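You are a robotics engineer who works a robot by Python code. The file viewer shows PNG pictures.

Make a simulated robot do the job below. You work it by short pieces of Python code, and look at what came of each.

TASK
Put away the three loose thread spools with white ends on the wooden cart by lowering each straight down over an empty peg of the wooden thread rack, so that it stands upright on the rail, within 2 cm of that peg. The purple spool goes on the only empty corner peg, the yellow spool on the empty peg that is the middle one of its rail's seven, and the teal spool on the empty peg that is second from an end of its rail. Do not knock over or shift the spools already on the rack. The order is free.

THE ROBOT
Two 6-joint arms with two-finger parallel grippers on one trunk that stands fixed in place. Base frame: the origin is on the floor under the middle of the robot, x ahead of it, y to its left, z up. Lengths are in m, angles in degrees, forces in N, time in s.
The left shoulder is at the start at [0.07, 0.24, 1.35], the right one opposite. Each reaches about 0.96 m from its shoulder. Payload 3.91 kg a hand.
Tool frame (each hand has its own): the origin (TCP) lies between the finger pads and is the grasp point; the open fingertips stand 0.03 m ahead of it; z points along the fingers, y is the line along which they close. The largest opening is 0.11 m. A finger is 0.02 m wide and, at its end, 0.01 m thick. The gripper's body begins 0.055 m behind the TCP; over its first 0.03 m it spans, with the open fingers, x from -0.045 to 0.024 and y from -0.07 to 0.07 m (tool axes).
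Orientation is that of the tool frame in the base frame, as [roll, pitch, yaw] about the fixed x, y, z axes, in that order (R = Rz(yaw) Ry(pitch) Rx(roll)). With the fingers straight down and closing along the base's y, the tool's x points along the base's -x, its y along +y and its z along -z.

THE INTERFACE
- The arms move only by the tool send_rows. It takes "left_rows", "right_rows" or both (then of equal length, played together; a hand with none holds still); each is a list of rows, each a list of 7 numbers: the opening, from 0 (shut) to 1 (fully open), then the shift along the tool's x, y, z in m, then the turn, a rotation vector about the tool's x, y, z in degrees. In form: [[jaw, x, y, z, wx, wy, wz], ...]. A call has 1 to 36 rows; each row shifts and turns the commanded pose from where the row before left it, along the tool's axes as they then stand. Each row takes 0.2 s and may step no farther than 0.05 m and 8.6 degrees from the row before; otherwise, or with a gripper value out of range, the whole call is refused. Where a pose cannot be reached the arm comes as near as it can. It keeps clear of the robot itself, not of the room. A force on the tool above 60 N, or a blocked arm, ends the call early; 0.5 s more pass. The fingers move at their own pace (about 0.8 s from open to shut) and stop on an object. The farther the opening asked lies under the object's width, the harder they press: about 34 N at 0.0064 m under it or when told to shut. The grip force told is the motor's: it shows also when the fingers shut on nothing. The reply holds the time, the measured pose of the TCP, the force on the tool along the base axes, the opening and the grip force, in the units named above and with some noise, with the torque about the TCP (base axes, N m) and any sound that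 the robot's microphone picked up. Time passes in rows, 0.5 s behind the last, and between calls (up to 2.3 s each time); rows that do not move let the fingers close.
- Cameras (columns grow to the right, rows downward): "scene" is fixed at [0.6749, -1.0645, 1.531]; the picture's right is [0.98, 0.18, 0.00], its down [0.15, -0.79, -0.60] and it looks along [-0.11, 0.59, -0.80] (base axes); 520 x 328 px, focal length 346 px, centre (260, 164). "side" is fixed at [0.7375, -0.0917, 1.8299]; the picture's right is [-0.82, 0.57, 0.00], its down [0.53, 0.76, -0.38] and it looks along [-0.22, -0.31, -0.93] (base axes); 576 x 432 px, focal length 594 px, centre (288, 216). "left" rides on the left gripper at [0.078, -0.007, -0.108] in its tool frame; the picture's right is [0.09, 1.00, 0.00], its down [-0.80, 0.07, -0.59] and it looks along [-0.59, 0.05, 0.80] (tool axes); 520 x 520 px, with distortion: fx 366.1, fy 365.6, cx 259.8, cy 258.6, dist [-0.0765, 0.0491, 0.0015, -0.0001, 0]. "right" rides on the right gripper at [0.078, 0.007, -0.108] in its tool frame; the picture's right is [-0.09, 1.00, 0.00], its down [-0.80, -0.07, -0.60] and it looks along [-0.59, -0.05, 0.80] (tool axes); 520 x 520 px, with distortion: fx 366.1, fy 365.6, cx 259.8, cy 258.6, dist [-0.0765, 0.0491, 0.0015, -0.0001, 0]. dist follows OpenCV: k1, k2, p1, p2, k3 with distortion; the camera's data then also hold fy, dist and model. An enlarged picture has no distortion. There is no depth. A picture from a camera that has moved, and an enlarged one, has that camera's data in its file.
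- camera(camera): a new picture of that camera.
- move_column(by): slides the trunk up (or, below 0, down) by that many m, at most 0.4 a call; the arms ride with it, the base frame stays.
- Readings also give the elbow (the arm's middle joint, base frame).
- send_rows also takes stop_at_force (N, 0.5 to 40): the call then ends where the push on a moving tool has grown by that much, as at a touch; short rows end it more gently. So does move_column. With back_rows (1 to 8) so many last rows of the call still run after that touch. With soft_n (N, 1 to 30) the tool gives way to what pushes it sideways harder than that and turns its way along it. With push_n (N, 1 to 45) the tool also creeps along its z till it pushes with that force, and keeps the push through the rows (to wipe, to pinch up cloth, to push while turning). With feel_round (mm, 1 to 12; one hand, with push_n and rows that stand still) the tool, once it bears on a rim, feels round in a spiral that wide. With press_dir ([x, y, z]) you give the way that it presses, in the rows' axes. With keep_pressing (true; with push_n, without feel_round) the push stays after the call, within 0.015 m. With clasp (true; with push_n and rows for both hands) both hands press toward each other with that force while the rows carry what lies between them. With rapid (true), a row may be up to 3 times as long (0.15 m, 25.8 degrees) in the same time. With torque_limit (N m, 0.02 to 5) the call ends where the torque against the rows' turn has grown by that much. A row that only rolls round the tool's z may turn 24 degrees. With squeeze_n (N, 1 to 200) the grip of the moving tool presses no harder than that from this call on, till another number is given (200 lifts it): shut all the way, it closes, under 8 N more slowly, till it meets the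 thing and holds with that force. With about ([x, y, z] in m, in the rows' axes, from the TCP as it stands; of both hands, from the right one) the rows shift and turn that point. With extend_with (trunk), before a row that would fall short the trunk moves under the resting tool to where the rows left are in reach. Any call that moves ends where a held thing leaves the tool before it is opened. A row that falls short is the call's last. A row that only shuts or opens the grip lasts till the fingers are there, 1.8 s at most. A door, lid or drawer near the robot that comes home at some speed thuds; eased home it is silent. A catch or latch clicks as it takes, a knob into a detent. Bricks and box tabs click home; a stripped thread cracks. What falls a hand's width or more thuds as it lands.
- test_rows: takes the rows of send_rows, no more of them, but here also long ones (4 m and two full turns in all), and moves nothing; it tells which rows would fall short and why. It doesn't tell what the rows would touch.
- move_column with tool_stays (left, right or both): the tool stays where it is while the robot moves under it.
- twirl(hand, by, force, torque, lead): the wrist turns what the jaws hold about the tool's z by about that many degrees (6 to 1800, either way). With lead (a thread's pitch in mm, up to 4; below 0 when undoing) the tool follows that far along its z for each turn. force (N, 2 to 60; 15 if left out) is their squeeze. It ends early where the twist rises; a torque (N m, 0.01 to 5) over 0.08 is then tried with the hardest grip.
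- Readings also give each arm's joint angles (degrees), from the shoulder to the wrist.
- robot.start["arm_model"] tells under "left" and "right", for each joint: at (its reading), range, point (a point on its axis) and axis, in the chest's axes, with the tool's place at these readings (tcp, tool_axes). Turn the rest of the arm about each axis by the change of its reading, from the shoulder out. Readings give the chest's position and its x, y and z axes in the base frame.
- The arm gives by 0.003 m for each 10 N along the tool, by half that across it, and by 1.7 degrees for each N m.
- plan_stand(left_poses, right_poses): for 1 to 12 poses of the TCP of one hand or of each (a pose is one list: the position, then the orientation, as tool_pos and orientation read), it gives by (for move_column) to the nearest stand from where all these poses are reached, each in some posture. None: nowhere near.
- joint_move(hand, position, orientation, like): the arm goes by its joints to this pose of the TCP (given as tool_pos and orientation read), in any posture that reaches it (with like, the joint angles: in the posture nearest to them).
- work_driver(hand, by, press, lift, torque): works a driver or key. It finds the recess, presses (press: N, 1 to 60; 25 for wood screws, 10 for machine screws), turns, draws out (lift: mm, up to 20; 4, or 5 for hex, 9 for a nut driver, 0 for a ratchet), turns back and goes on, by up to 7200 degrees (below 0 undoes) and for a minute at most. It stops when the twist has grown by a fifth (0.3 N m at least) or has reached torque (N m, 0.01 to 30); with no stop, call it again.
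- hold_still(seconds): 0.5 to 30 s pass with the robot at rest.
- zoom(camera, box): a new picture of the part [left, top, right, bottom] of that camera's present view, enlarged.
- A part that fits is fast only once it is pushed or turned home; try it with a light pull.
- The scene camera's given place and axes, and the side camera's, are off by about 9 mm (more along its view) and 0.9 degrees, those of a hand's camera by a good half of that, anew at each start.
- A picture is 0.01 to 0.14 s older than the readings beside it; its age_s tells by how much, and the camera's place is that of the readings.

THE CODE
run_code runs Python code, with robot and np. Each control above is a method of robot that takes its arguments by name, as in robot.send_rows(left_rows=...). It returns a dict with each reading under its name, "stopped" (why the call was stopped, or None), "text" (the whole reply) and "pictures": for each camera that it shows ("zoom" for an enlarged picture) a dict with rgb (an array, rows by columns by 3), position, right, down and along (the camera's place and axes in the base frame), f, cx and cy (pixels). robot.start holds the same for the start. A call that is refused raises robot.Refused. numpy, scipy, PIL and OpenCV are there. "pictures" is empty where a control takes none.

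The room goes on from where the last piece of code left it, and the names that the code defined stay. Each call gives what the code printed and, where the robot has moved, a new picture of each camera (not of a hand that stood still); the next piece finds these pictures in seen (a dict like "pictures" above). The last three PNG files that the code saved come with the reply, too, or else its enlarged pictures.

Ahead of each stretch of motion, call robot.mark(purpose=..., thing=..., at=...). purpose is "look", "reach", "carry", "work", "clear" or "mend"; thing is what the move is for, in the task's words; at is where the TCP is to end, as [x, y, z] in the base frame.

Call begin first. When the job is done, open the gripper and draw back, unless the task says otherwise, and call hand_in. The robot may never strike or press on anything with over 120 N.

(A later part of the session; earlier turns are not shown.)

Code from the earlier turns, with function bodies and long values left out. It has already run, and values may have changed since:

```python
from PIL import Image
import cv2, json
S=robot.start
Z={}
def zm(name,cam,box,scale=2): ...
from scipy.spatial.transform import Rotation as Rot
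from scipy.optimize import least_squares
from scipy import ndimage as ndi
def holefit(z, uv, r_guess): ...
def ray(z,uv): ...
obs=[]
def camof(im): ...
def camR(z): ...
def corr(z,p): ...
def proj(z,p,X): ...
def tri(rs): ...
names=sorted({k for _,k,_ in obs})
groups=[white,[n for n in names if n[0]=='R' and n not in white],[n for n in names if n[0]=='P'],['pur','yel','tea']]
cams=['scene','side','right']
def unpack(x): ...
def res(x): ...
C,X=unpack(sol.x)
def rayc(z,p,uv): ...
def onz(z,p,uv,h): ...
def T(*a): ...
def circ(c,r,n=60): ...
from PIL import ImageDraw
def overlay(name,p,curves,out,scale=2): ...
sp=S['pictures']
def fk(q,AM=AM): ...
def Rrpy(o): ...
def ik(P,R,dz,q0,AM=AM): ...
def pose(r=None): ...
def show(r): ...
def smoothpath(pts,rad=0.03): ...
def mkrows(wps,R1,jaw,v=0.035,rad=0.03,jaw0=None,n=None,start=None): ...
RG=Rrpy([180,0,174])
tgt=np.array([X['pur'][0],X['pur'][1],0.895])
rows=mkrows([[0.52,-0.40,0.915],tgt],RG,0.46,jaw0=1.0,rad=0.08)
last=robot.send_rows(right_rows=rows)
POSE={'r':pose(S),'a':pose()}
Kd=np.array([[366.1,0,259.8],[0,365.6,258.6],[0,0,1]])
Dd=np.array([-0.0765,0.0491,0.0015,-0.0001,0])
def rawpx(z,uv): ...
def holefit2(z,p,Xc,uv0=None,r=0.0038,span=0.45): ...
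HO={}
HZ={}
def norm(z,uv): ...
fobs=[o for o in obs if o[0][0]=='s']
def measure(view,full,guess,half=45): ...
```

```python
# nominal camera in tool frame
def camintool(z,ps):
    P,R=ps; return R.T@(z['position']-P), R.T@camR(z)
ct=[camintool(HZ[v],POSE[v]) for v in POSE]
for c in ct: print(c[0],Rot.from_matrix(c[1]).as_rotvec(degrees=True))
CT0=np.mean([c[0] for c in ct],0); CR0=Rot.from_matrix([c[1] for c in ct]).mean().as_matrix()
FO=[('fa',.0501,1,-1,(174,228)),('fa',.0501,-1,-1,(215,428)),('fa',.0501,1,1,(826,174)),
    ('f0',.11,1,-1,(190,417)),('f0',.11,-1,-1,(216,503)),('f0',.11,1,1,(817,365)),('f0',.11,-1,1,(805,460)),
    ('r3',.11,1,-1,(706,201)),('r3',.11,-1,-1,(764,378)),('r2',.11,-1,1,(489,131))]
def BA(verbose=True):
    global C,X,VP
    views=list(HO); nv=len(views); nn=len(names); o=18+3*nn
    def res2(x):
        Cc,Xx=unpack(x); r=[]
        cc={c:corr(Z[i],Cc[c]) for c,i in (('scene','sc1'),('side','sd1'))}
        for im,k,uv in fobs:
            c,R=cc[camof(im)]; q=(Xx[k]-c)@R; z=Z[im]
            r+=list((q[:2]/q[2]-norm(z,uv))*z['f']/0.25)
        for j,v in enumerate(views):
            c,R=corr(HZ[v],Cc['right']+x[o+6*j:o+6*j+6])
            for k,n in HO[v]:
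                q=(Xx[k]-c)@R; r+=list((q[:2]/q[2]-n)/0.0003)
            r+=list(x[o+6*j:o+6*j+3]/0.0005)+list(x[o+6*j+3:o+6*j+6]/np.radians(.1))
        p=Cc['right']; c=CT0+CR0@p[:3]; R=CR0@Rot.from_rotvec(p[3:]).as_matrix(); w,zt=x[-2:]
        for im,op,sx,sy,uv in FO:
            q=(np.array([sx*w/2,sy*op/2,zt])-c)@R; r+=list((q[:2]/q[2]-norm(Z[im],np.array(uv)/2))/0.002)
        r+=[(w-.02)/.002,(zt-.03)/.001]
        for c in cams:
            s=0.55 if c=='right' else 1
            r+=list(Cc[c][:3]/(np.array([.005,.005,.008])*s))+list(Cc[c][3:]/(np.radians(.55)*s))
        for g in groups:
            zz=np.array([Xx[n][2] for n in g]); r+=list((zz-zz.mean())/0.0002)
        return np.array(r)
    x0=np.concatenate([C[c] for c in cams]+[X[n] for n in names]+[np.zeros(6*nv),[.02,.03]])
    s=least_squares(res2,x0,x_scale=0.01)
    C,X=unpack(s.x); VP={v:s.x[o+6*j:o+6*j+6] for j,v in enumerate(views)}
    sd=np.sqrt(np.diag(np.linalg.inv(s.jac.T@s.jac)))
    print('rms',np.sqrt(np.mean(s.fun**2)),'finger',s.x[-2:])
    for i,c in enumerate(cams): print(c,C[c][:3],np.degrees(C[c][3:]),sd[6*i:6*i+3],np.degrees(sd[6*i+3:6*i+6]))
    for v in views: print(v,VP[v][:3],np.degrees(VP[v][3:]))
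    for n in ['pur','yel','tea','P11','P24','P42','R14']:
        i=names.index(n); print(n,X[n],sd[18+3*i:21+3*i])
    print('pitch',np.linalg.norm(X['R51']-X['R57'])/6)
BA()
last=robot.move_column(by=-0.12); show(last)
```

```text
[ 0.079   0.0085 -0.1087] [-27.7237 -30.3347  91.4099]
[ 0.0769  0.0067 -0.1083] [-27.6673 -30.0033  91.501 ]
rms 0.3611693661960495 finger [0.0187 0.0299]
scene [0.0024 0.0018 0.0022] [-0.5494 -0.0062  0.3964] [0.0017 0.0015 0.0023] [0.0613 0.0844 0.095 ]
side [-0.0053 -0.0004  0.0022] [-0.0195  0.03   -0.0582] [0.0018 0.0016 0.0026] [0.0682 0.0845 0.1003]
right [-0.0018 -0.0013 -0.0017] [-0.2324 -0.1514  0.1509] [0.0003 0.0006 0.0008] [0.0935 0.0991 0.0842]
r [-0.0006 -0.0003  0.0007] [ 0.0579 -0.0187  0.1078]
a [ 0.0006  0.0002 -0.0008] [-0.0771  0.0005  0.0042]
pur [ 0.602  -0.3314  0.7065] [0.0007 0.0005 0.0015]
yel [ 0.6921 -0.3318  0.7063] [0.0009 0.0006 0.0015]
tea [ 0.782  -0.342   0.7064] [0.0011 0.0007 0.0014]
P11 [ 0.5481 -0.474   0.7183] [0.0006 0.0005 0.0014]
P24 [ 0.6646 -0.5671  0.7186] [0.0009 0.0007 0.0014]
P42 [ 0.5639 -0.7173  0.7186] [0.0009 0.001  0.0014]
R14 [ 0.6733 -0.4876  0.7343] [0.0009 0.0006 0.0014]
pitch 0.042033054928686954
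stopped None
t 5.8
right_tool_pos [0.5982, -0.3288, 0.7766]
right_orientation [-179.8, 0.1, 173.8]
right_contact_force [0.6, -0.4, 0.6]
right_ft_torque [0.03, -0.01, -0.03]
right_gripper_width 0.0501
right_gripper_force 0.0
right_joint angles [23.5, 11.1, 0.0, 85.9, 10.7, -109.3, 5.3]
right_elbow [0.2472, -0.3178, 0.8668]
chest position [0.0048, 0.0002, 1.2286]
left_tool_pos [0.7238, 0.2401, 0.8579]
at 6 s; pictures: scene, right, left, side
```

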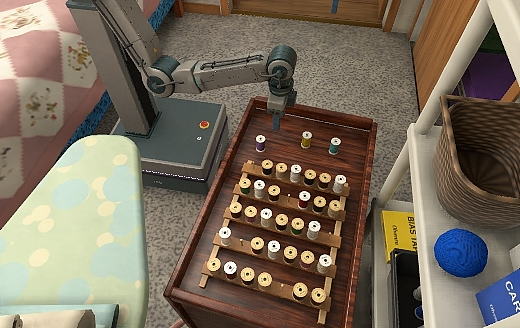

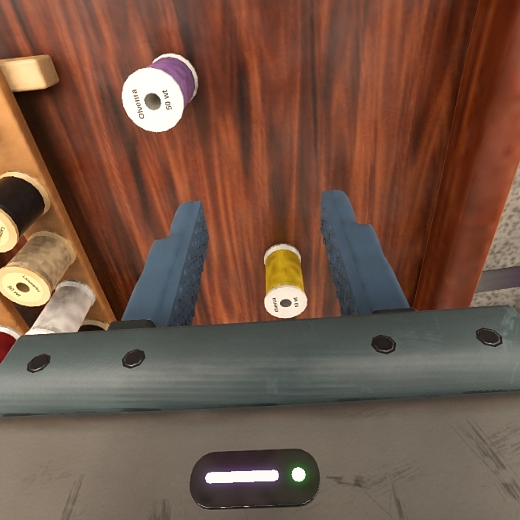

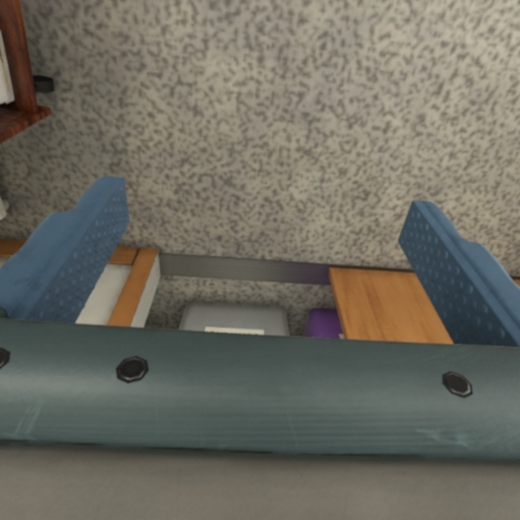

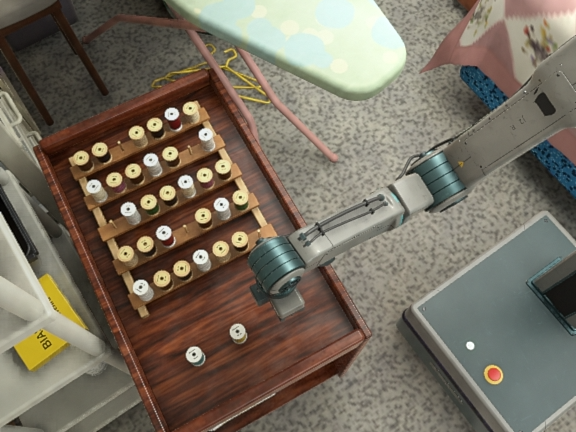

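```python
print(last['text'])
POSE['b']=pose()
zm('b0','right',[0,0,520,520])
zm('sc4','scene',[228,120,358,202])
zm('bp','right',[100,40,220,160])
```

```text
t: 5.8
left_tool_pos: [0.7238, 0.2401, 0.8579]
left_orientation: [179.9, -0.2, 179.9]
left_contact_force: [0.3, 0.3, -0.2]
left_ft_torque: [0.03, 0.0, -0.02]
left_gripper_width: 0.11
left_gripper_force: 0.0
left_joint angles: [44.9, -0.1, 0.0, 64.0, -0.1, -108.8, -0.1]
left_elbow: [0.3722, 0.2404, 0.9527]
right_tool_pos: [0.5982, -0.3288, 0.7766]
right_orientation: [-179.8, 0.1, 173.8]
right_contact_force: [0.6, -0.4, 0.6]
right_ft_torque: [0.03, -0.01, -0.03]
right_gripper_width: 0.0501
right_gripper_force: 0.0
right_joint angles: [23.5, 11.1, 0.0, 85.9, 10.7, -109.3, 5.3]
right_elbow: [0.2472, -0.3178, 0.8668]
trunk travel left (down, up): [-0.725, 0.215]
chest position: [0.0048, 0.0002, 1.2286]
chest axes: [[1.0, 0.0, -0.0032], [0.0, 1.0, 0.0003], [0.0032, -0.0003, 1.0]]
b0 355.7 259.7 259.4 (520, 520, 3)
sc4 1385.2 128.0 176.0 (328, 520, 3)
bp 1505.3 680.9 928.8 (520, 520, 3)
at 6 s; pictures: b0.png, sc4.png, bp.png
```

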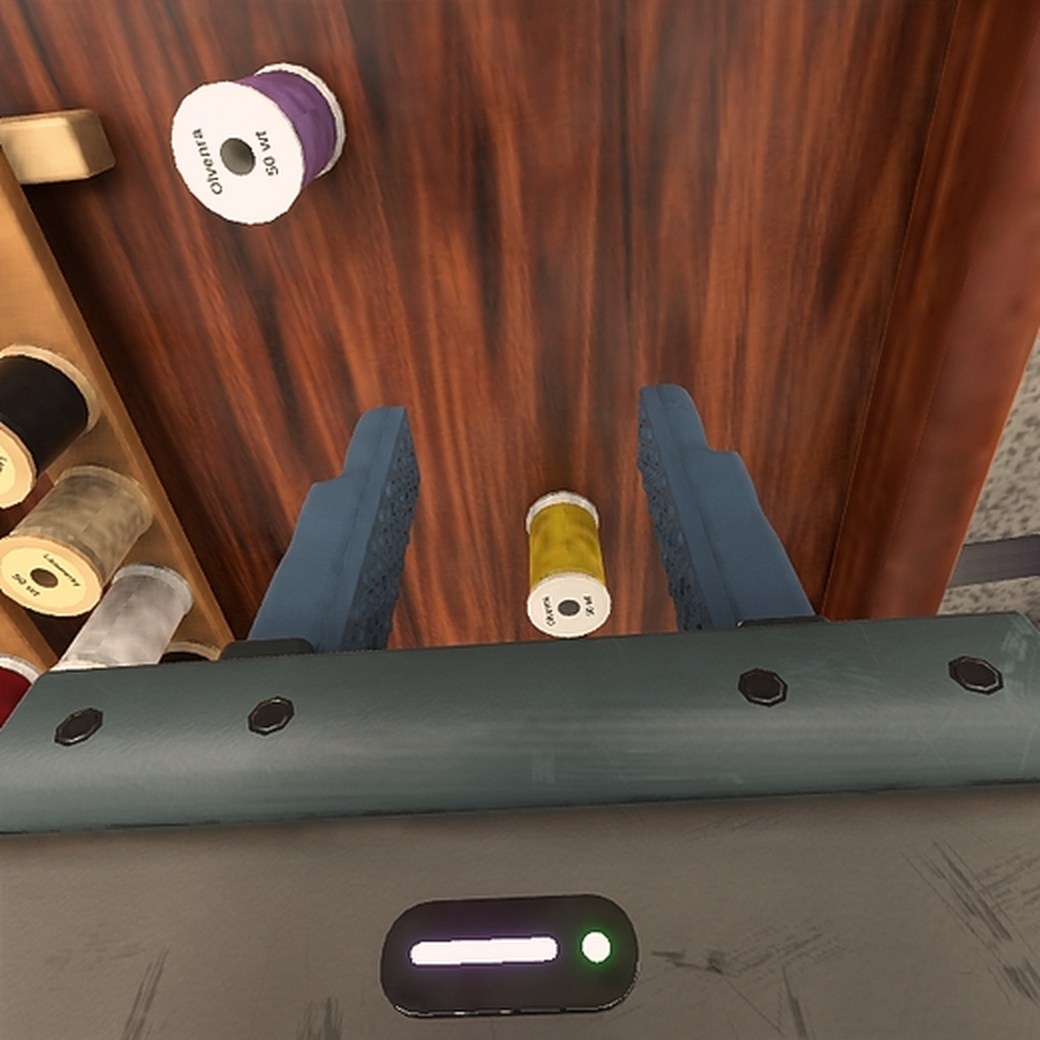

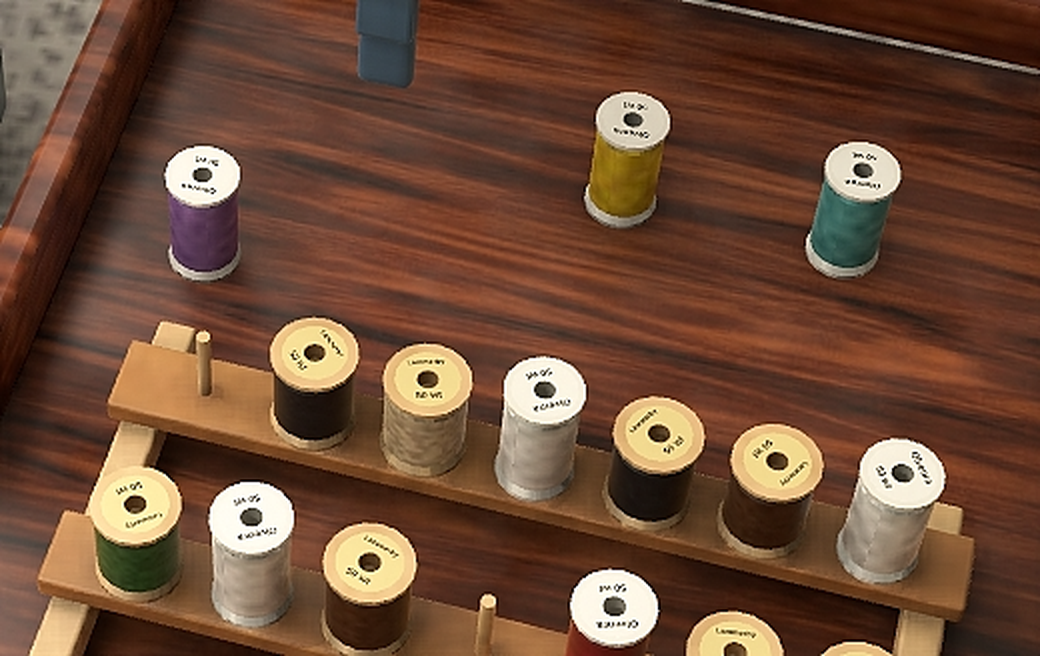

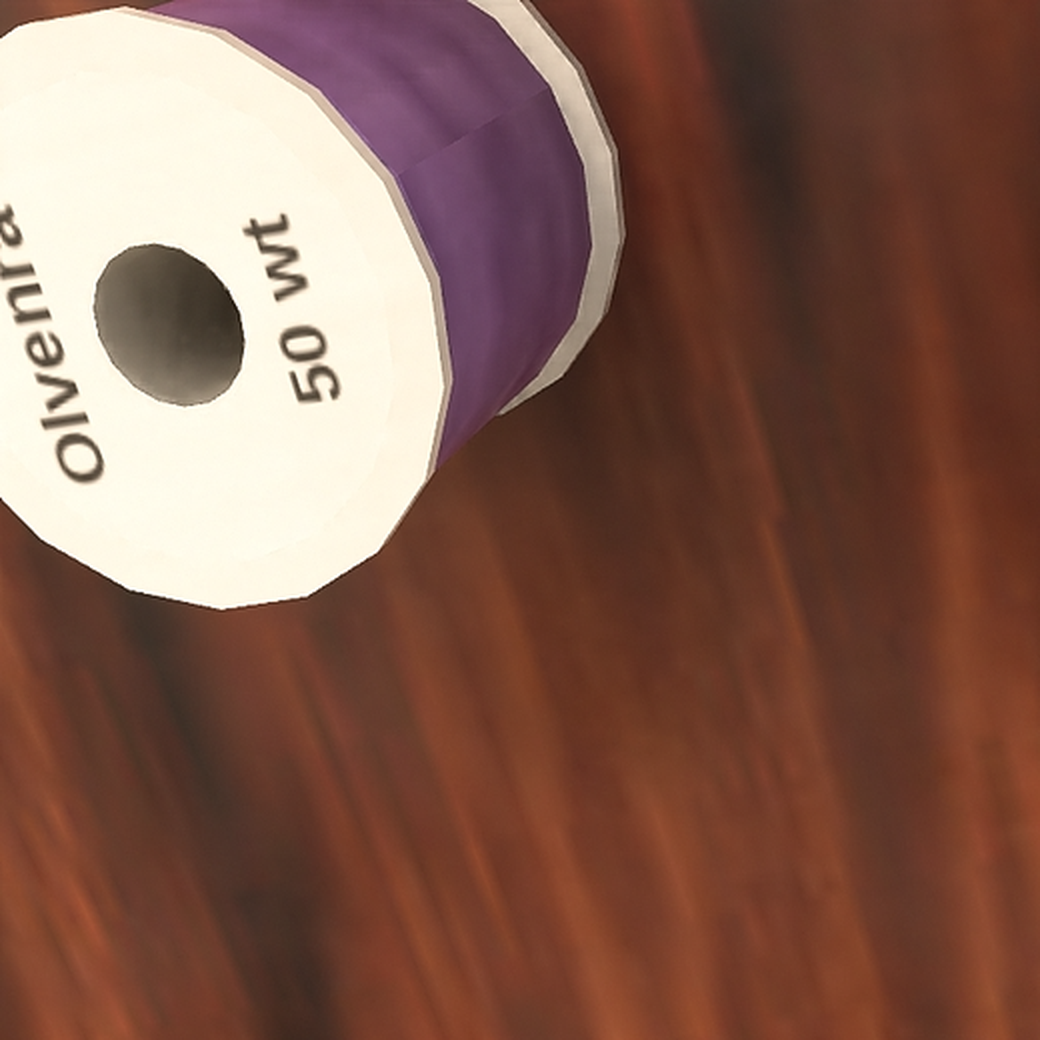

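```python
X['pu2']=onz(Z['sc4'],C['scene'],(202.5/2,175/2),X['pur'][2]); print(X['pu2'])
names.append('pu2'); groups[3].append('pu2')
c,sc,rms=holefit2(Z['sc4'],C['scene'],X['pu2']); print(c*2,sc,rms)
fobs.append(('sc4','pu2',c))
measure('b','b0',dict(pu2=(237,157),yel=(568,607),R13=(44,577)))
BA()
for v in POSE:
    c=camintool(HZ[v],POSE[v]); print(v,c[0],Rot.from_matrix(c[1]).as_rotvec(degrees=True))
print(seen['right']['position'],Z['b0']['position'],Z['bp']['position'],Z['a0']['position'],Z['fa']['position'])
print(seen['right']['along'],Z['b0']['along'],Z['a0']['along'])
print('runner end',onz(Z['sc4'],C['scene'],(161/2,322/2),0.676),onz(Z['sc4'],C['scene'],(195/2,328/2),0.676))
print('rim inner',T(('sc1',(160,0)),('sd2',(1152,230))), [onz(Z['sc4'],C['scene'],np.array(uv)/2,0.658) for uv in [(178,5),(70,250),(5,400)]])
g=np.array([*X['pu2'][:2],0.699])
rows=mkrows([[g[0],g[1],0.755],g],RG,0.46)
print(robot.test_rows(right_rows=rows)['text'])
for zz in (0.70,0.75,0.78): print(ik(np.array([g[0],g[1],zz]),RG,-0.12,last['right_joint angles']))
for zz in (0.73,0.78,0.81): print(ik(np.array([*X['P11'][:2],zz]),RG,-0.12,last['right_joint angles']))
```

```text
[ 0.5309 -0.3887  0.7065]
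[202.4577 174.9453] 0.9792573482793412 0.034235632115672224
pu2 [ 0.7 -0.1] 1.004 0.012 True
yel [0.8 0.8] 1.032 0.009 True
R13 [0.4 1. ] 1.034 0.009 True
rms 1.6160444603508282 finger [0.0187 0.0301]
scene [-0.0002  0.0031 -0.0044] [-0.6784  0.3097  0.4429] [0.0016 0.0014 0.002 ] [0.0602 0.0788 0.0888]
side [-0.0132 -0.0002 -0.0096] [-0.1319  0.3495 -0.0005] [0.0017 0.0015 0.0022] [0.0675 0.0831 0.0938]
right [-0.0032 -0.0012 -0.0015] [-0.1541  0.3156  0.1318] [0.0003 0.0006 0.0008] [0.0918 0.096  0.0811]
r [-0.0004 -0.0006  0.0008] [ 0.0491 -0.4062  0.1826]
a [0.002  0.001  0.0001] [-0.1401 -0.1853  0.116 ]
b [-0.0016 -0.0005 -0.0011] [ 0.0875  0.6578 -0.2415]
pur [ 0.6053 -0.3302  0.7008] [0.0005 0.0004 0.0013]
yel [ 0.6966 -0.3303  0.7002] [0.0007 0.0005 0.0012]
tea [ 0.7879 -0.341   0.7009] [0.0008 0.0006 0.0012]
P11 [ 0.5506 -0.4743  0.7134] [0.0005 0.0005 0.0012]
P24 [ 0.6682 -0.5685  0.7137] [0.0007 0.0006 0.0012]
P42 [ 0.566  -0.72    0.7138] [0.0008 0.0008 0.0012]
R14 [ 0.6772 -0.4884  0.7298] [0.0007 0.0005 0.0012]
pitch 0.042469850853900974
r [ 0.079   0.0085 -0.1087] [-27.7237 -30.3347  91.4099]
a [ 0.0769  0.0067 -0.1083] [-27.6673 -30.0033  91.501 ]
b [ 0.0765  0.0073 -0.108 ] [-27.5109 -29.9377  91.4618]
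[ 0.5222 -0.3114  0.8845] [ 0.5228 -0.3129  0.8844] [ 0.5228 -0.3129  0.8844] [ 0.523  -0.3133  1.0035] [ 0.523  -0.3133  1.0035]
[ 0.5839 -0.1179 -0.8032] [ 0.5818 -0.1169 -0.8048] [ 0.5824 -0.1165 -0.8045]
runner end [ 0.5277 -0.443   0.676 ] [ 0.5412 -0.4435  0.676 ]
rim inner [ 0.5191 -0.4235  0.8375] [array([ 0.4987, -0.2609,  0.658 ]), array([ 0.4815, -0.4006,  0.658 ]), array([ 0.4725, -0.4773,  0.658 ])]
every row is in reach
(array([ 13.0602,  18.355 ,   0.    ,  84.9607,  18.1364, -98.4373,   4.4105]), np.float64(4.566578285604063e-13), array([ 0.179 , -0.3696,  0.8561]))
(array([  14.2189,   20.109 ,    0.    ,   91.1221,   20.2969, -105.4341,    6.4238]), np.float64(3.659165064839655e-13), array([ 0.1855, -0.3815,  0.8623]))
(array([  15.341 ,   21.1679,    0.    ,   94.3229,   21.7531, -109.5258,    7.6851]), np.float64(2.234947187930157e-12), array([ 0.192 , -0.3886,  0.8673]))
(array([ 16.5301,  28.249 ,   0.    ,  79.7045,  27.2987, -97.5809,   1.1169]), np.float64(8.466906337243335e-13), array([ 0.1934, -0.4345,  0.8902]))
(array([  17.667 ,   30.6404,    0.    ,   85.3808,   30.0633, -103.8445,    3.5991]), np.float64(2.5322899764749635e-12), array([ 0.1975, -0.4494,  0.9007]))
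(array([  18.7771,   32.0454,    0.    ,   88.2646,   31.8298, -107.4677,    5.0624]), np.float64(6.125313896267046e-13), array([ 0.2022, -0.458 ,  0.9082]))
at 6 s; pictures: scene, side, 054_zoom.png, 055_zoom.png, 056_zoom.png
```

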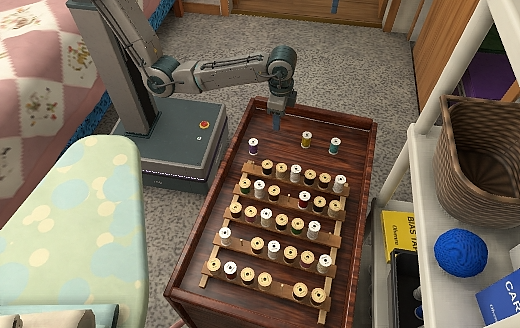

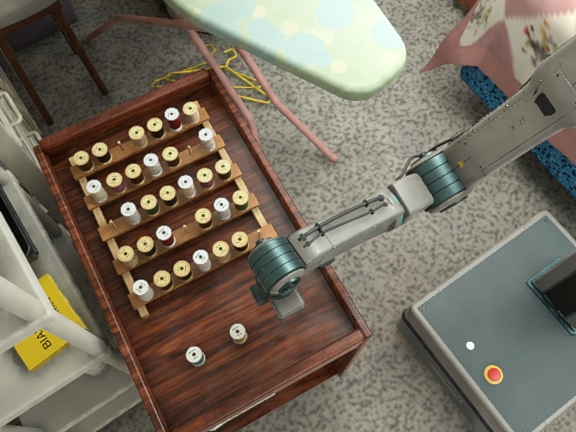

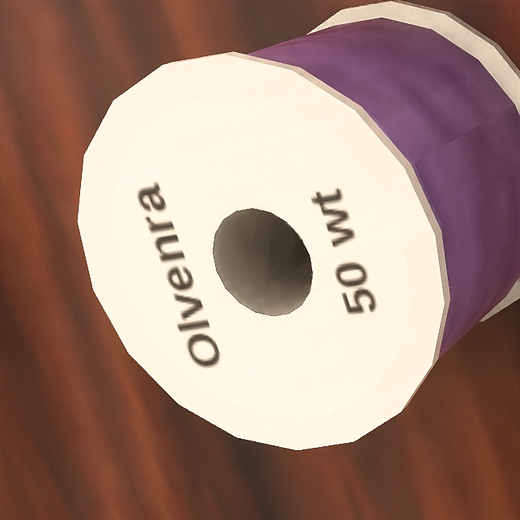

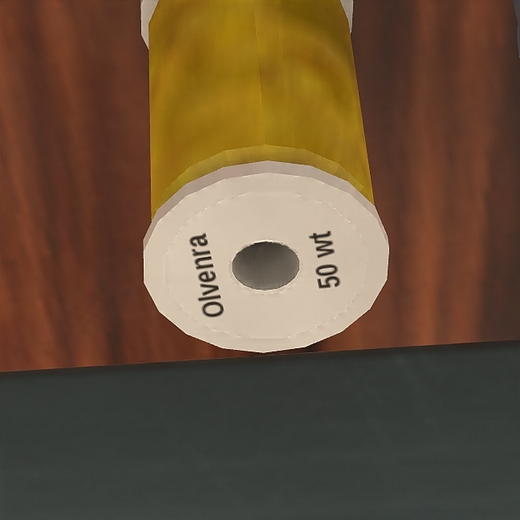

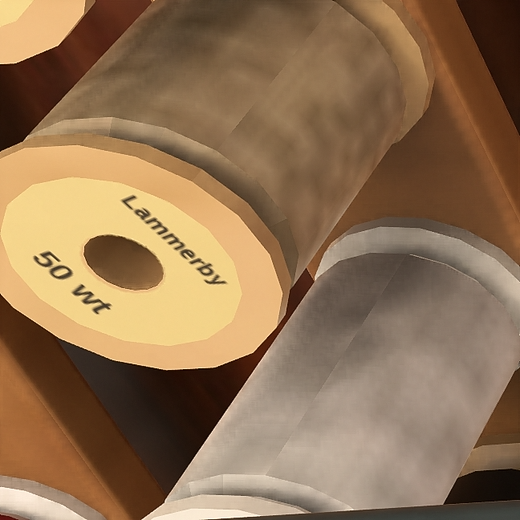

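```python
last=robot.hold_still(seconds=1.0); show(last)
POSE['b']=pose()
zm('b0','right',[0,0,520,520])
zm('sc5','scene',[228,120,358,202])
c,sc,rms=holefit2(Z['sc5'],C['scene'],X['pu2']); print(c*2,sc,rms)
```

```text
stopped None
t 7.0
right_tool_pos [0.5985, -0.3277, 0.7762]
right_orientation [-179.8, 0.0, 173.8]
right_contact_force [0.1, -0.5, 0.2]
right_ft_torque [-0.05, 0.02, 0.04]
right_gripper_width 0.0501
right_gripper_force 0.2
right_joint angles [23.5, 11.0, 0.0, 85.9, 10.6, -109.2, 5.3]
right_elbow [0.2487, -0.3188, 0.8676]
chest position [0.0051, 0.0002, 1.2285]
left_tool_pos [0.7243, 0.2399, 0.8572]
left_mean force [-0.2, 0.23, -0.03]
right_mean force [0.09, 0.16, -0.04]
b0 355.7 259.7 259.4 (520, 520, 3)
sc5 1385.2 128.0 176.0 (328, 520, 3)
[210.7207 173.7791] 0.9833973037031117 0.2719552984452554
at 7 s; pictures: scene, side, b0.png, sc5.png
```

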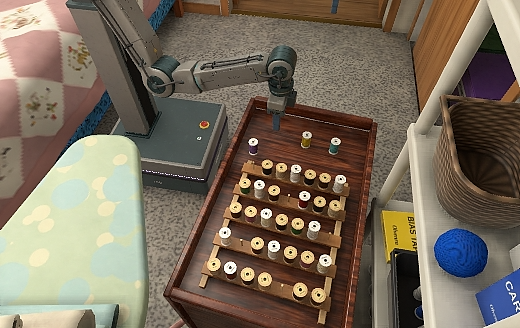

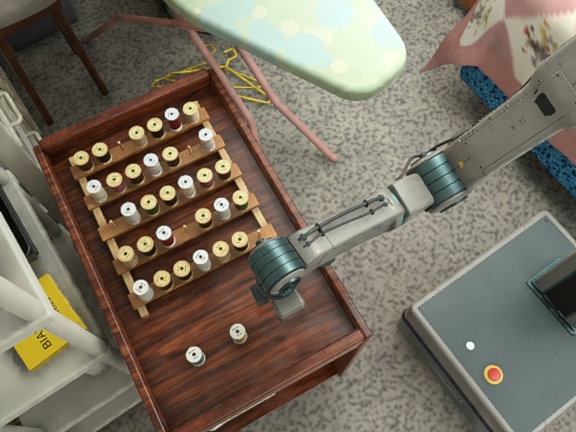

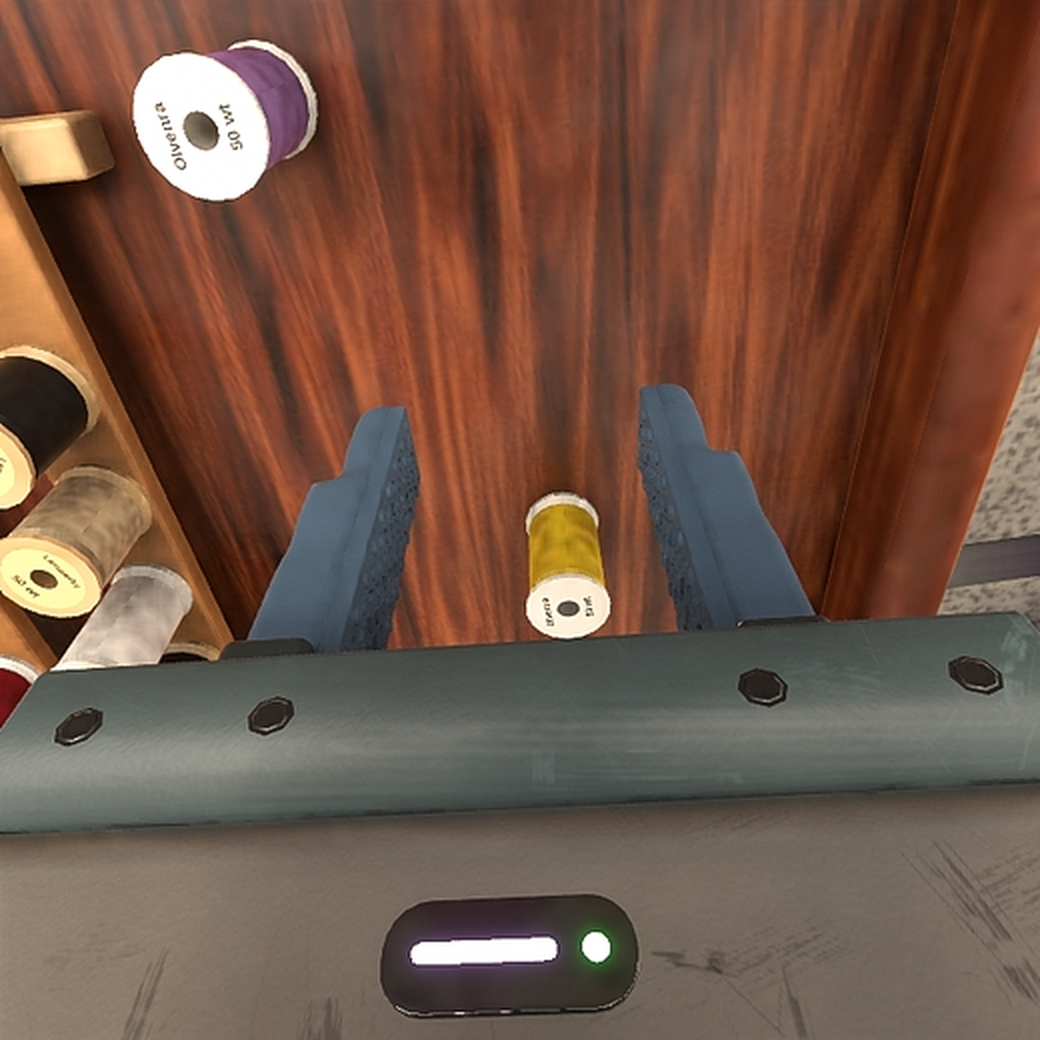

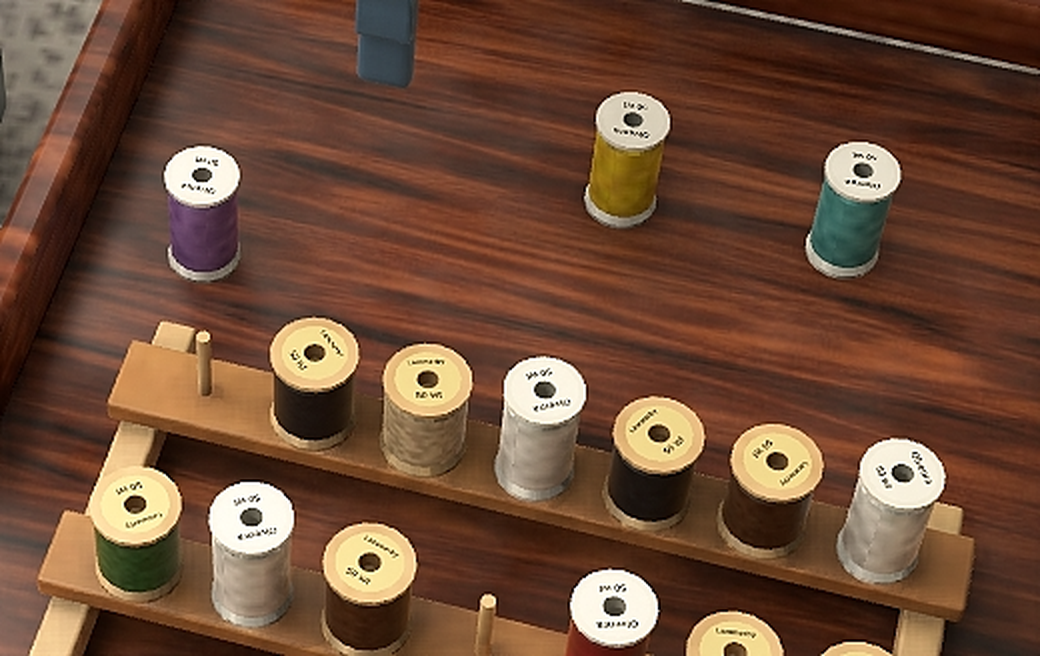

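```python
c,sc,rms=holefit2(Z['sc5'],C['scene'],X['pu2'],(101,87.5)); print(c*2,sc,rms)
fobs[-1]=('sc5','pu2',c)
measure('b','b0',dict(pu2=(201,130),yel=(568,608),R13=(44,578)))
for v in POSE:
    c=camintool(HZ[v],POSE[v]); print(v,c[0],Rot.from_matrix(c[1]).as_rotvec(degrees=True))
c=camintool(S['pictures']['right'],POSE['r']); print(c[0])
CT0=np.array([0.078,0.007,-0.108]); CR0=Rot.from_matrix([camintool(HZ[v],POSE[v])[1] for v in POSE]).mean().as_matrix(); print(CR0.T)
BA(); print(X['pu2'])
print('rim corner',tri([rayc(sp['scene'],C['scene'],(252,97)),rayc(sp['side'],C['side'],(370,335))]))
print('rim corner2',tri([rayc(sp['scene'],C['scene'],(164,294)),rayc(sp['side'],C['side'],(213,68))]))
g=np.array([*X['pu2'][:2],0.699])
rows=mkrows([[g[0],g[1],0.752]],RG,0.46)
print(robot.test_rows(right_rows=rows)['text'])
zm('sd4','side',[230,200,400,360])
```

```text
[202.0845 175.1003] 1.0021807967315877 0.03547017878024039
pu2 [0.2 1. ] 1.1 0.015 True
yel [0.4 0.7] 1.059 0.011 True
R13 [-0.1  1.1] 1.051 0.013 True
r [ 0.079   0.0085 -0.1087] [-27.7237 -30.3347  91.4099]
a [ 0.0769  0.0067 -0.1083] [-27.6673 -30.0033  91.501 ]
b [ 0.0771  0.0063 -0.1082] [-27.5935 -30.0135  91.4446]
[ 0.079   0.0085 -0.1087]
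[[-0.087   0.9962 -0.0007]
 [-0.8008 -0.0704 -0.5947]
 [-0.5925 -0.0512  0.8039]]
rms 0.35600950497899875 finger [0.0187 0.0299]
scene [0.0026 0.0013 0.0016] [-0.5565  0.0064  0.3937] [0.0016 0.0014 0.002 ] [0.0606 0.079  0.0887]
side [-0.0054 -0.      0.001 ] [-0.0191  0.0373 -0.056 ] [0.0017 0.0015 0.0022] [0.0676 0.083  0.0936]
right [-0.0012 -0.0009 -0.002 ] [-0.2493 -0.1472  0.1781] [0.0003 0.0006 0.0008] [0.0919 0.0956 0.081 ]
r [-0.0006 -0.0003  0.0007] [ 0.0712 -0.0289  0.0844]
a [ 0.0005  0.0002 -0.0007] [-0.0671  0.0002 -0.0195]
b [ 0.0001  0.     -0.0001] [-0.0218  0.007   0.0605]
pur [ 0.6024 -0.331   0.7067] [0.0005 0.0004 0.0012]
yel [ 0.6925 -0.3313  0.7065] [0.0007 0.0005 0.0012]
tea [ 0.7825 -0.3416  0.7066] [0.0008 0.0006 0.0012]
P11 [ 0.5484 -0.4736  0.7186] [0.0005 0.0005 0.0012]
P24 [ 0.6649 -0.5668  0.7188] [0.0007 0.0006 0.0012]
P42 [ 0.5642 -0.7171  0.7188] [0.0008 0.0008 0.0012]
R14 [ 0.6737 -0.4873  0.7346] [0.0007 0.0005 0.0012]
pitch 0.04205791562809716
[ 0.5312 -0.3885  0.7067]
rim corner [ 0.4881 -0.1835  0.6989]
rim corner2 [ 0.4101 -0.8724  0.6969]
every row is in reach
sd4 1602.3 215.1 43.2 (432, 576, 3)
at 7 s; pictures: scene, side, sd4.png
```

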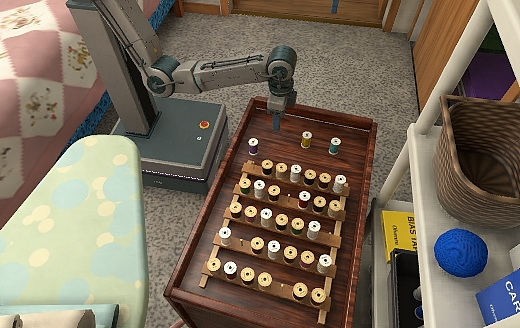

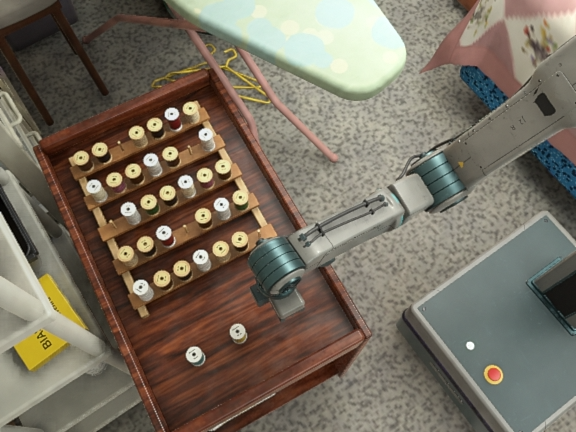

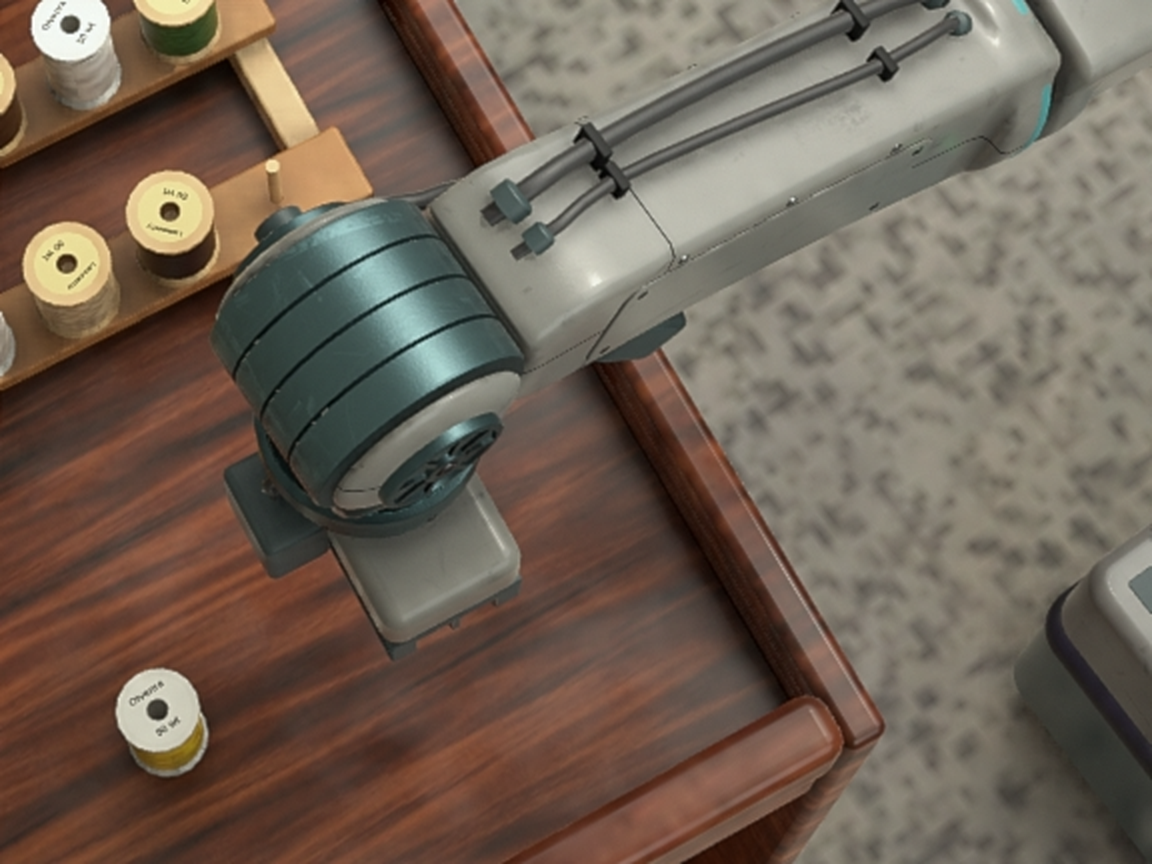

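```python
st=(np.array([0.5984,-0.3283,0.7764]),Rrpy([-179.8,0.05,173.8]))
rows=mkrows([[g[0],g[1],0.765],g],RG,0.46,v=0.022,rad=0.025,start=st)
robot.mark(purpose='reach',thing='purple spool',at=list(map(float,g)))
last=robot.send_rows(right_rows=rows); show(last)
def camtool():
    p=C['right']; return CT0+CR0@p[:3], CR0@Rot.from_rotvec(p[3:]).as_matrix()
def projT(z,Q):
    c,R=camtool(); q=(np.asarray(Q)-c)@R
    return np.stack([z['cx']+z['f']*q[...,0]/q[...,2],z['cy']+z['f']*q[...,1]/q[...,2]],-1)
def overlayT(name,curves,out,scale=2):
    z=Z[name]; im=Image.fromarray(z['rgb']); im=im.resize((im.width*scale,im.height*scale),Image.LANCZOS); d=ImageDraw.Draw(im)
    for cv in curves: d.line([tuple(q) for q in projT(z,cv)*scale],fill=(0,255,0),width=1)
    im.save(out)
zm('g1','right',[170,150,360,340])
zt=0.699-0.7067
overlayT('g1',[circ([0,0,zt],.0145),circ([0,0,zt],.0039),circ([0,0,zt+.048],.0145)],'g1.png')
```

```text
stopped None
t 9.5
right_tool_pos [0.5305, -0.389, 0.6994]
right_orientation [-179.9, 0.0, 174.4]
right_contact_force [0.2, 0.4, -1.1]
right_ft_torque [0.02, 0.01, -0.01]
right_gripper_width 0.0501
right_gripper_force 0.1
right_joint angles [11.9, 19.2, 0.0, 86.8, 18.9, -98.7, 4.6]
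right_elbow [0.168, -0.3754, 0.8548]
chest position [0.0048, -0.0001, 1.2285]
left_tool_pos [0.7243, 0.2396, 0.8572]
g1 989.6 245.5 297.9 (520, 520, 3)
at 9 s; pictures: scene, right, side, g1.png
```

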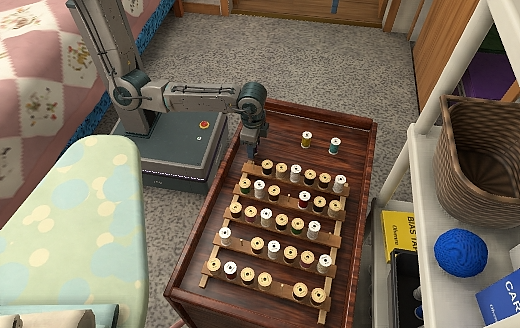

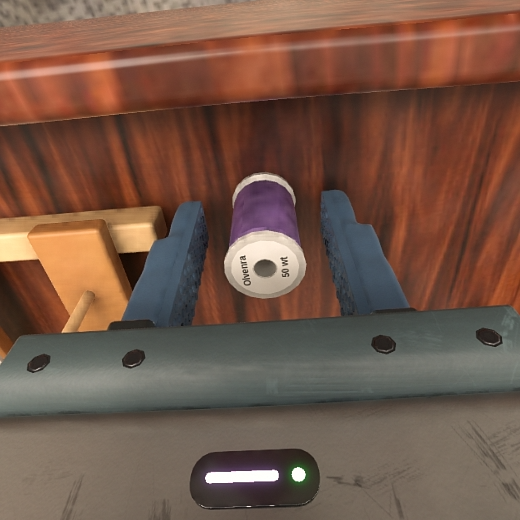

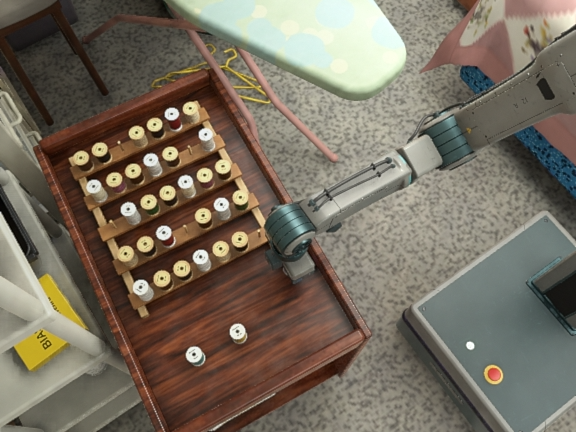

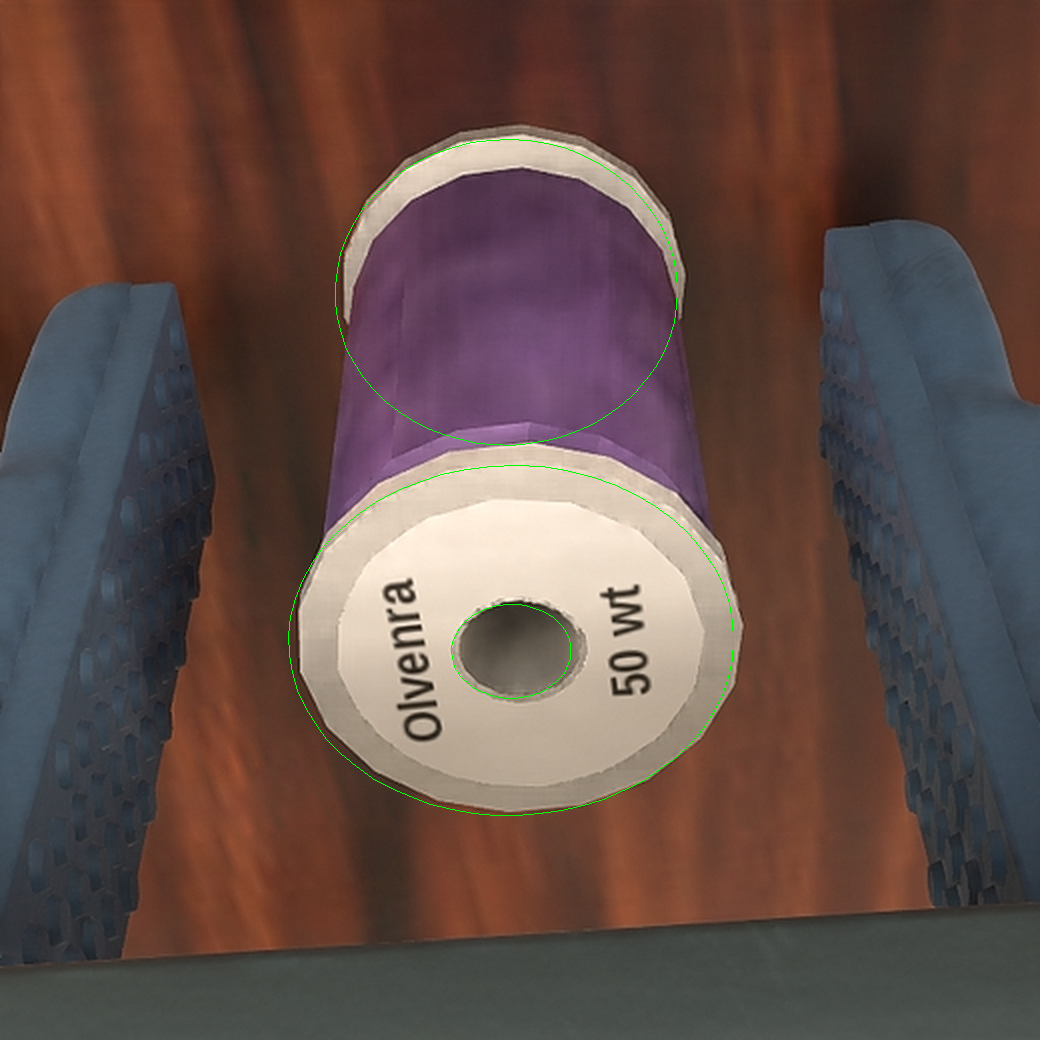

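```python
BOX=[195,165,335,305]
zm('h0','right',BOX)
last=robot.send_rows(right_rows=[[0,0,0.0005,0,0,0,0]]+[[0,0,0,0,0,0,0]]*5,squeeze_n=15); show(last)
zm('h1','right',BOX)
```

```text
h0 1348.3 240.5 348.3 (520, 520, 3)
stopped None
t 12.0
right_tool_pos [0.5317, -0.3878, 0.6978]
right_orientation [179.9, 0.0, 174.5]
right_contact_force [0.3, 0.0, -0.6]
right_ft_torque [0.0, 0.02, -0.03]
right_gripper_width 0.0287
right_gripper_force 13.7
right_joint angles [12.0, 19.1, 0.0, 86.7, 19.0, -98.7, 4.6]
right_elbow [0.1707, -0.3746, 0.8543]
chest position [0.0048, -0.0002, 1.2285]
left_tool_pos [0.7243, 0.2397, 0.8572]
left_mean force [0.13, 0.2, 0.11]
right_mean force [-0.1, -0.33, -0.17]
h1 1348.3 240.5 348.3 (520, 520, 3)
at 12 s; pictures: scene, right, side, h0.png, h1.png
```

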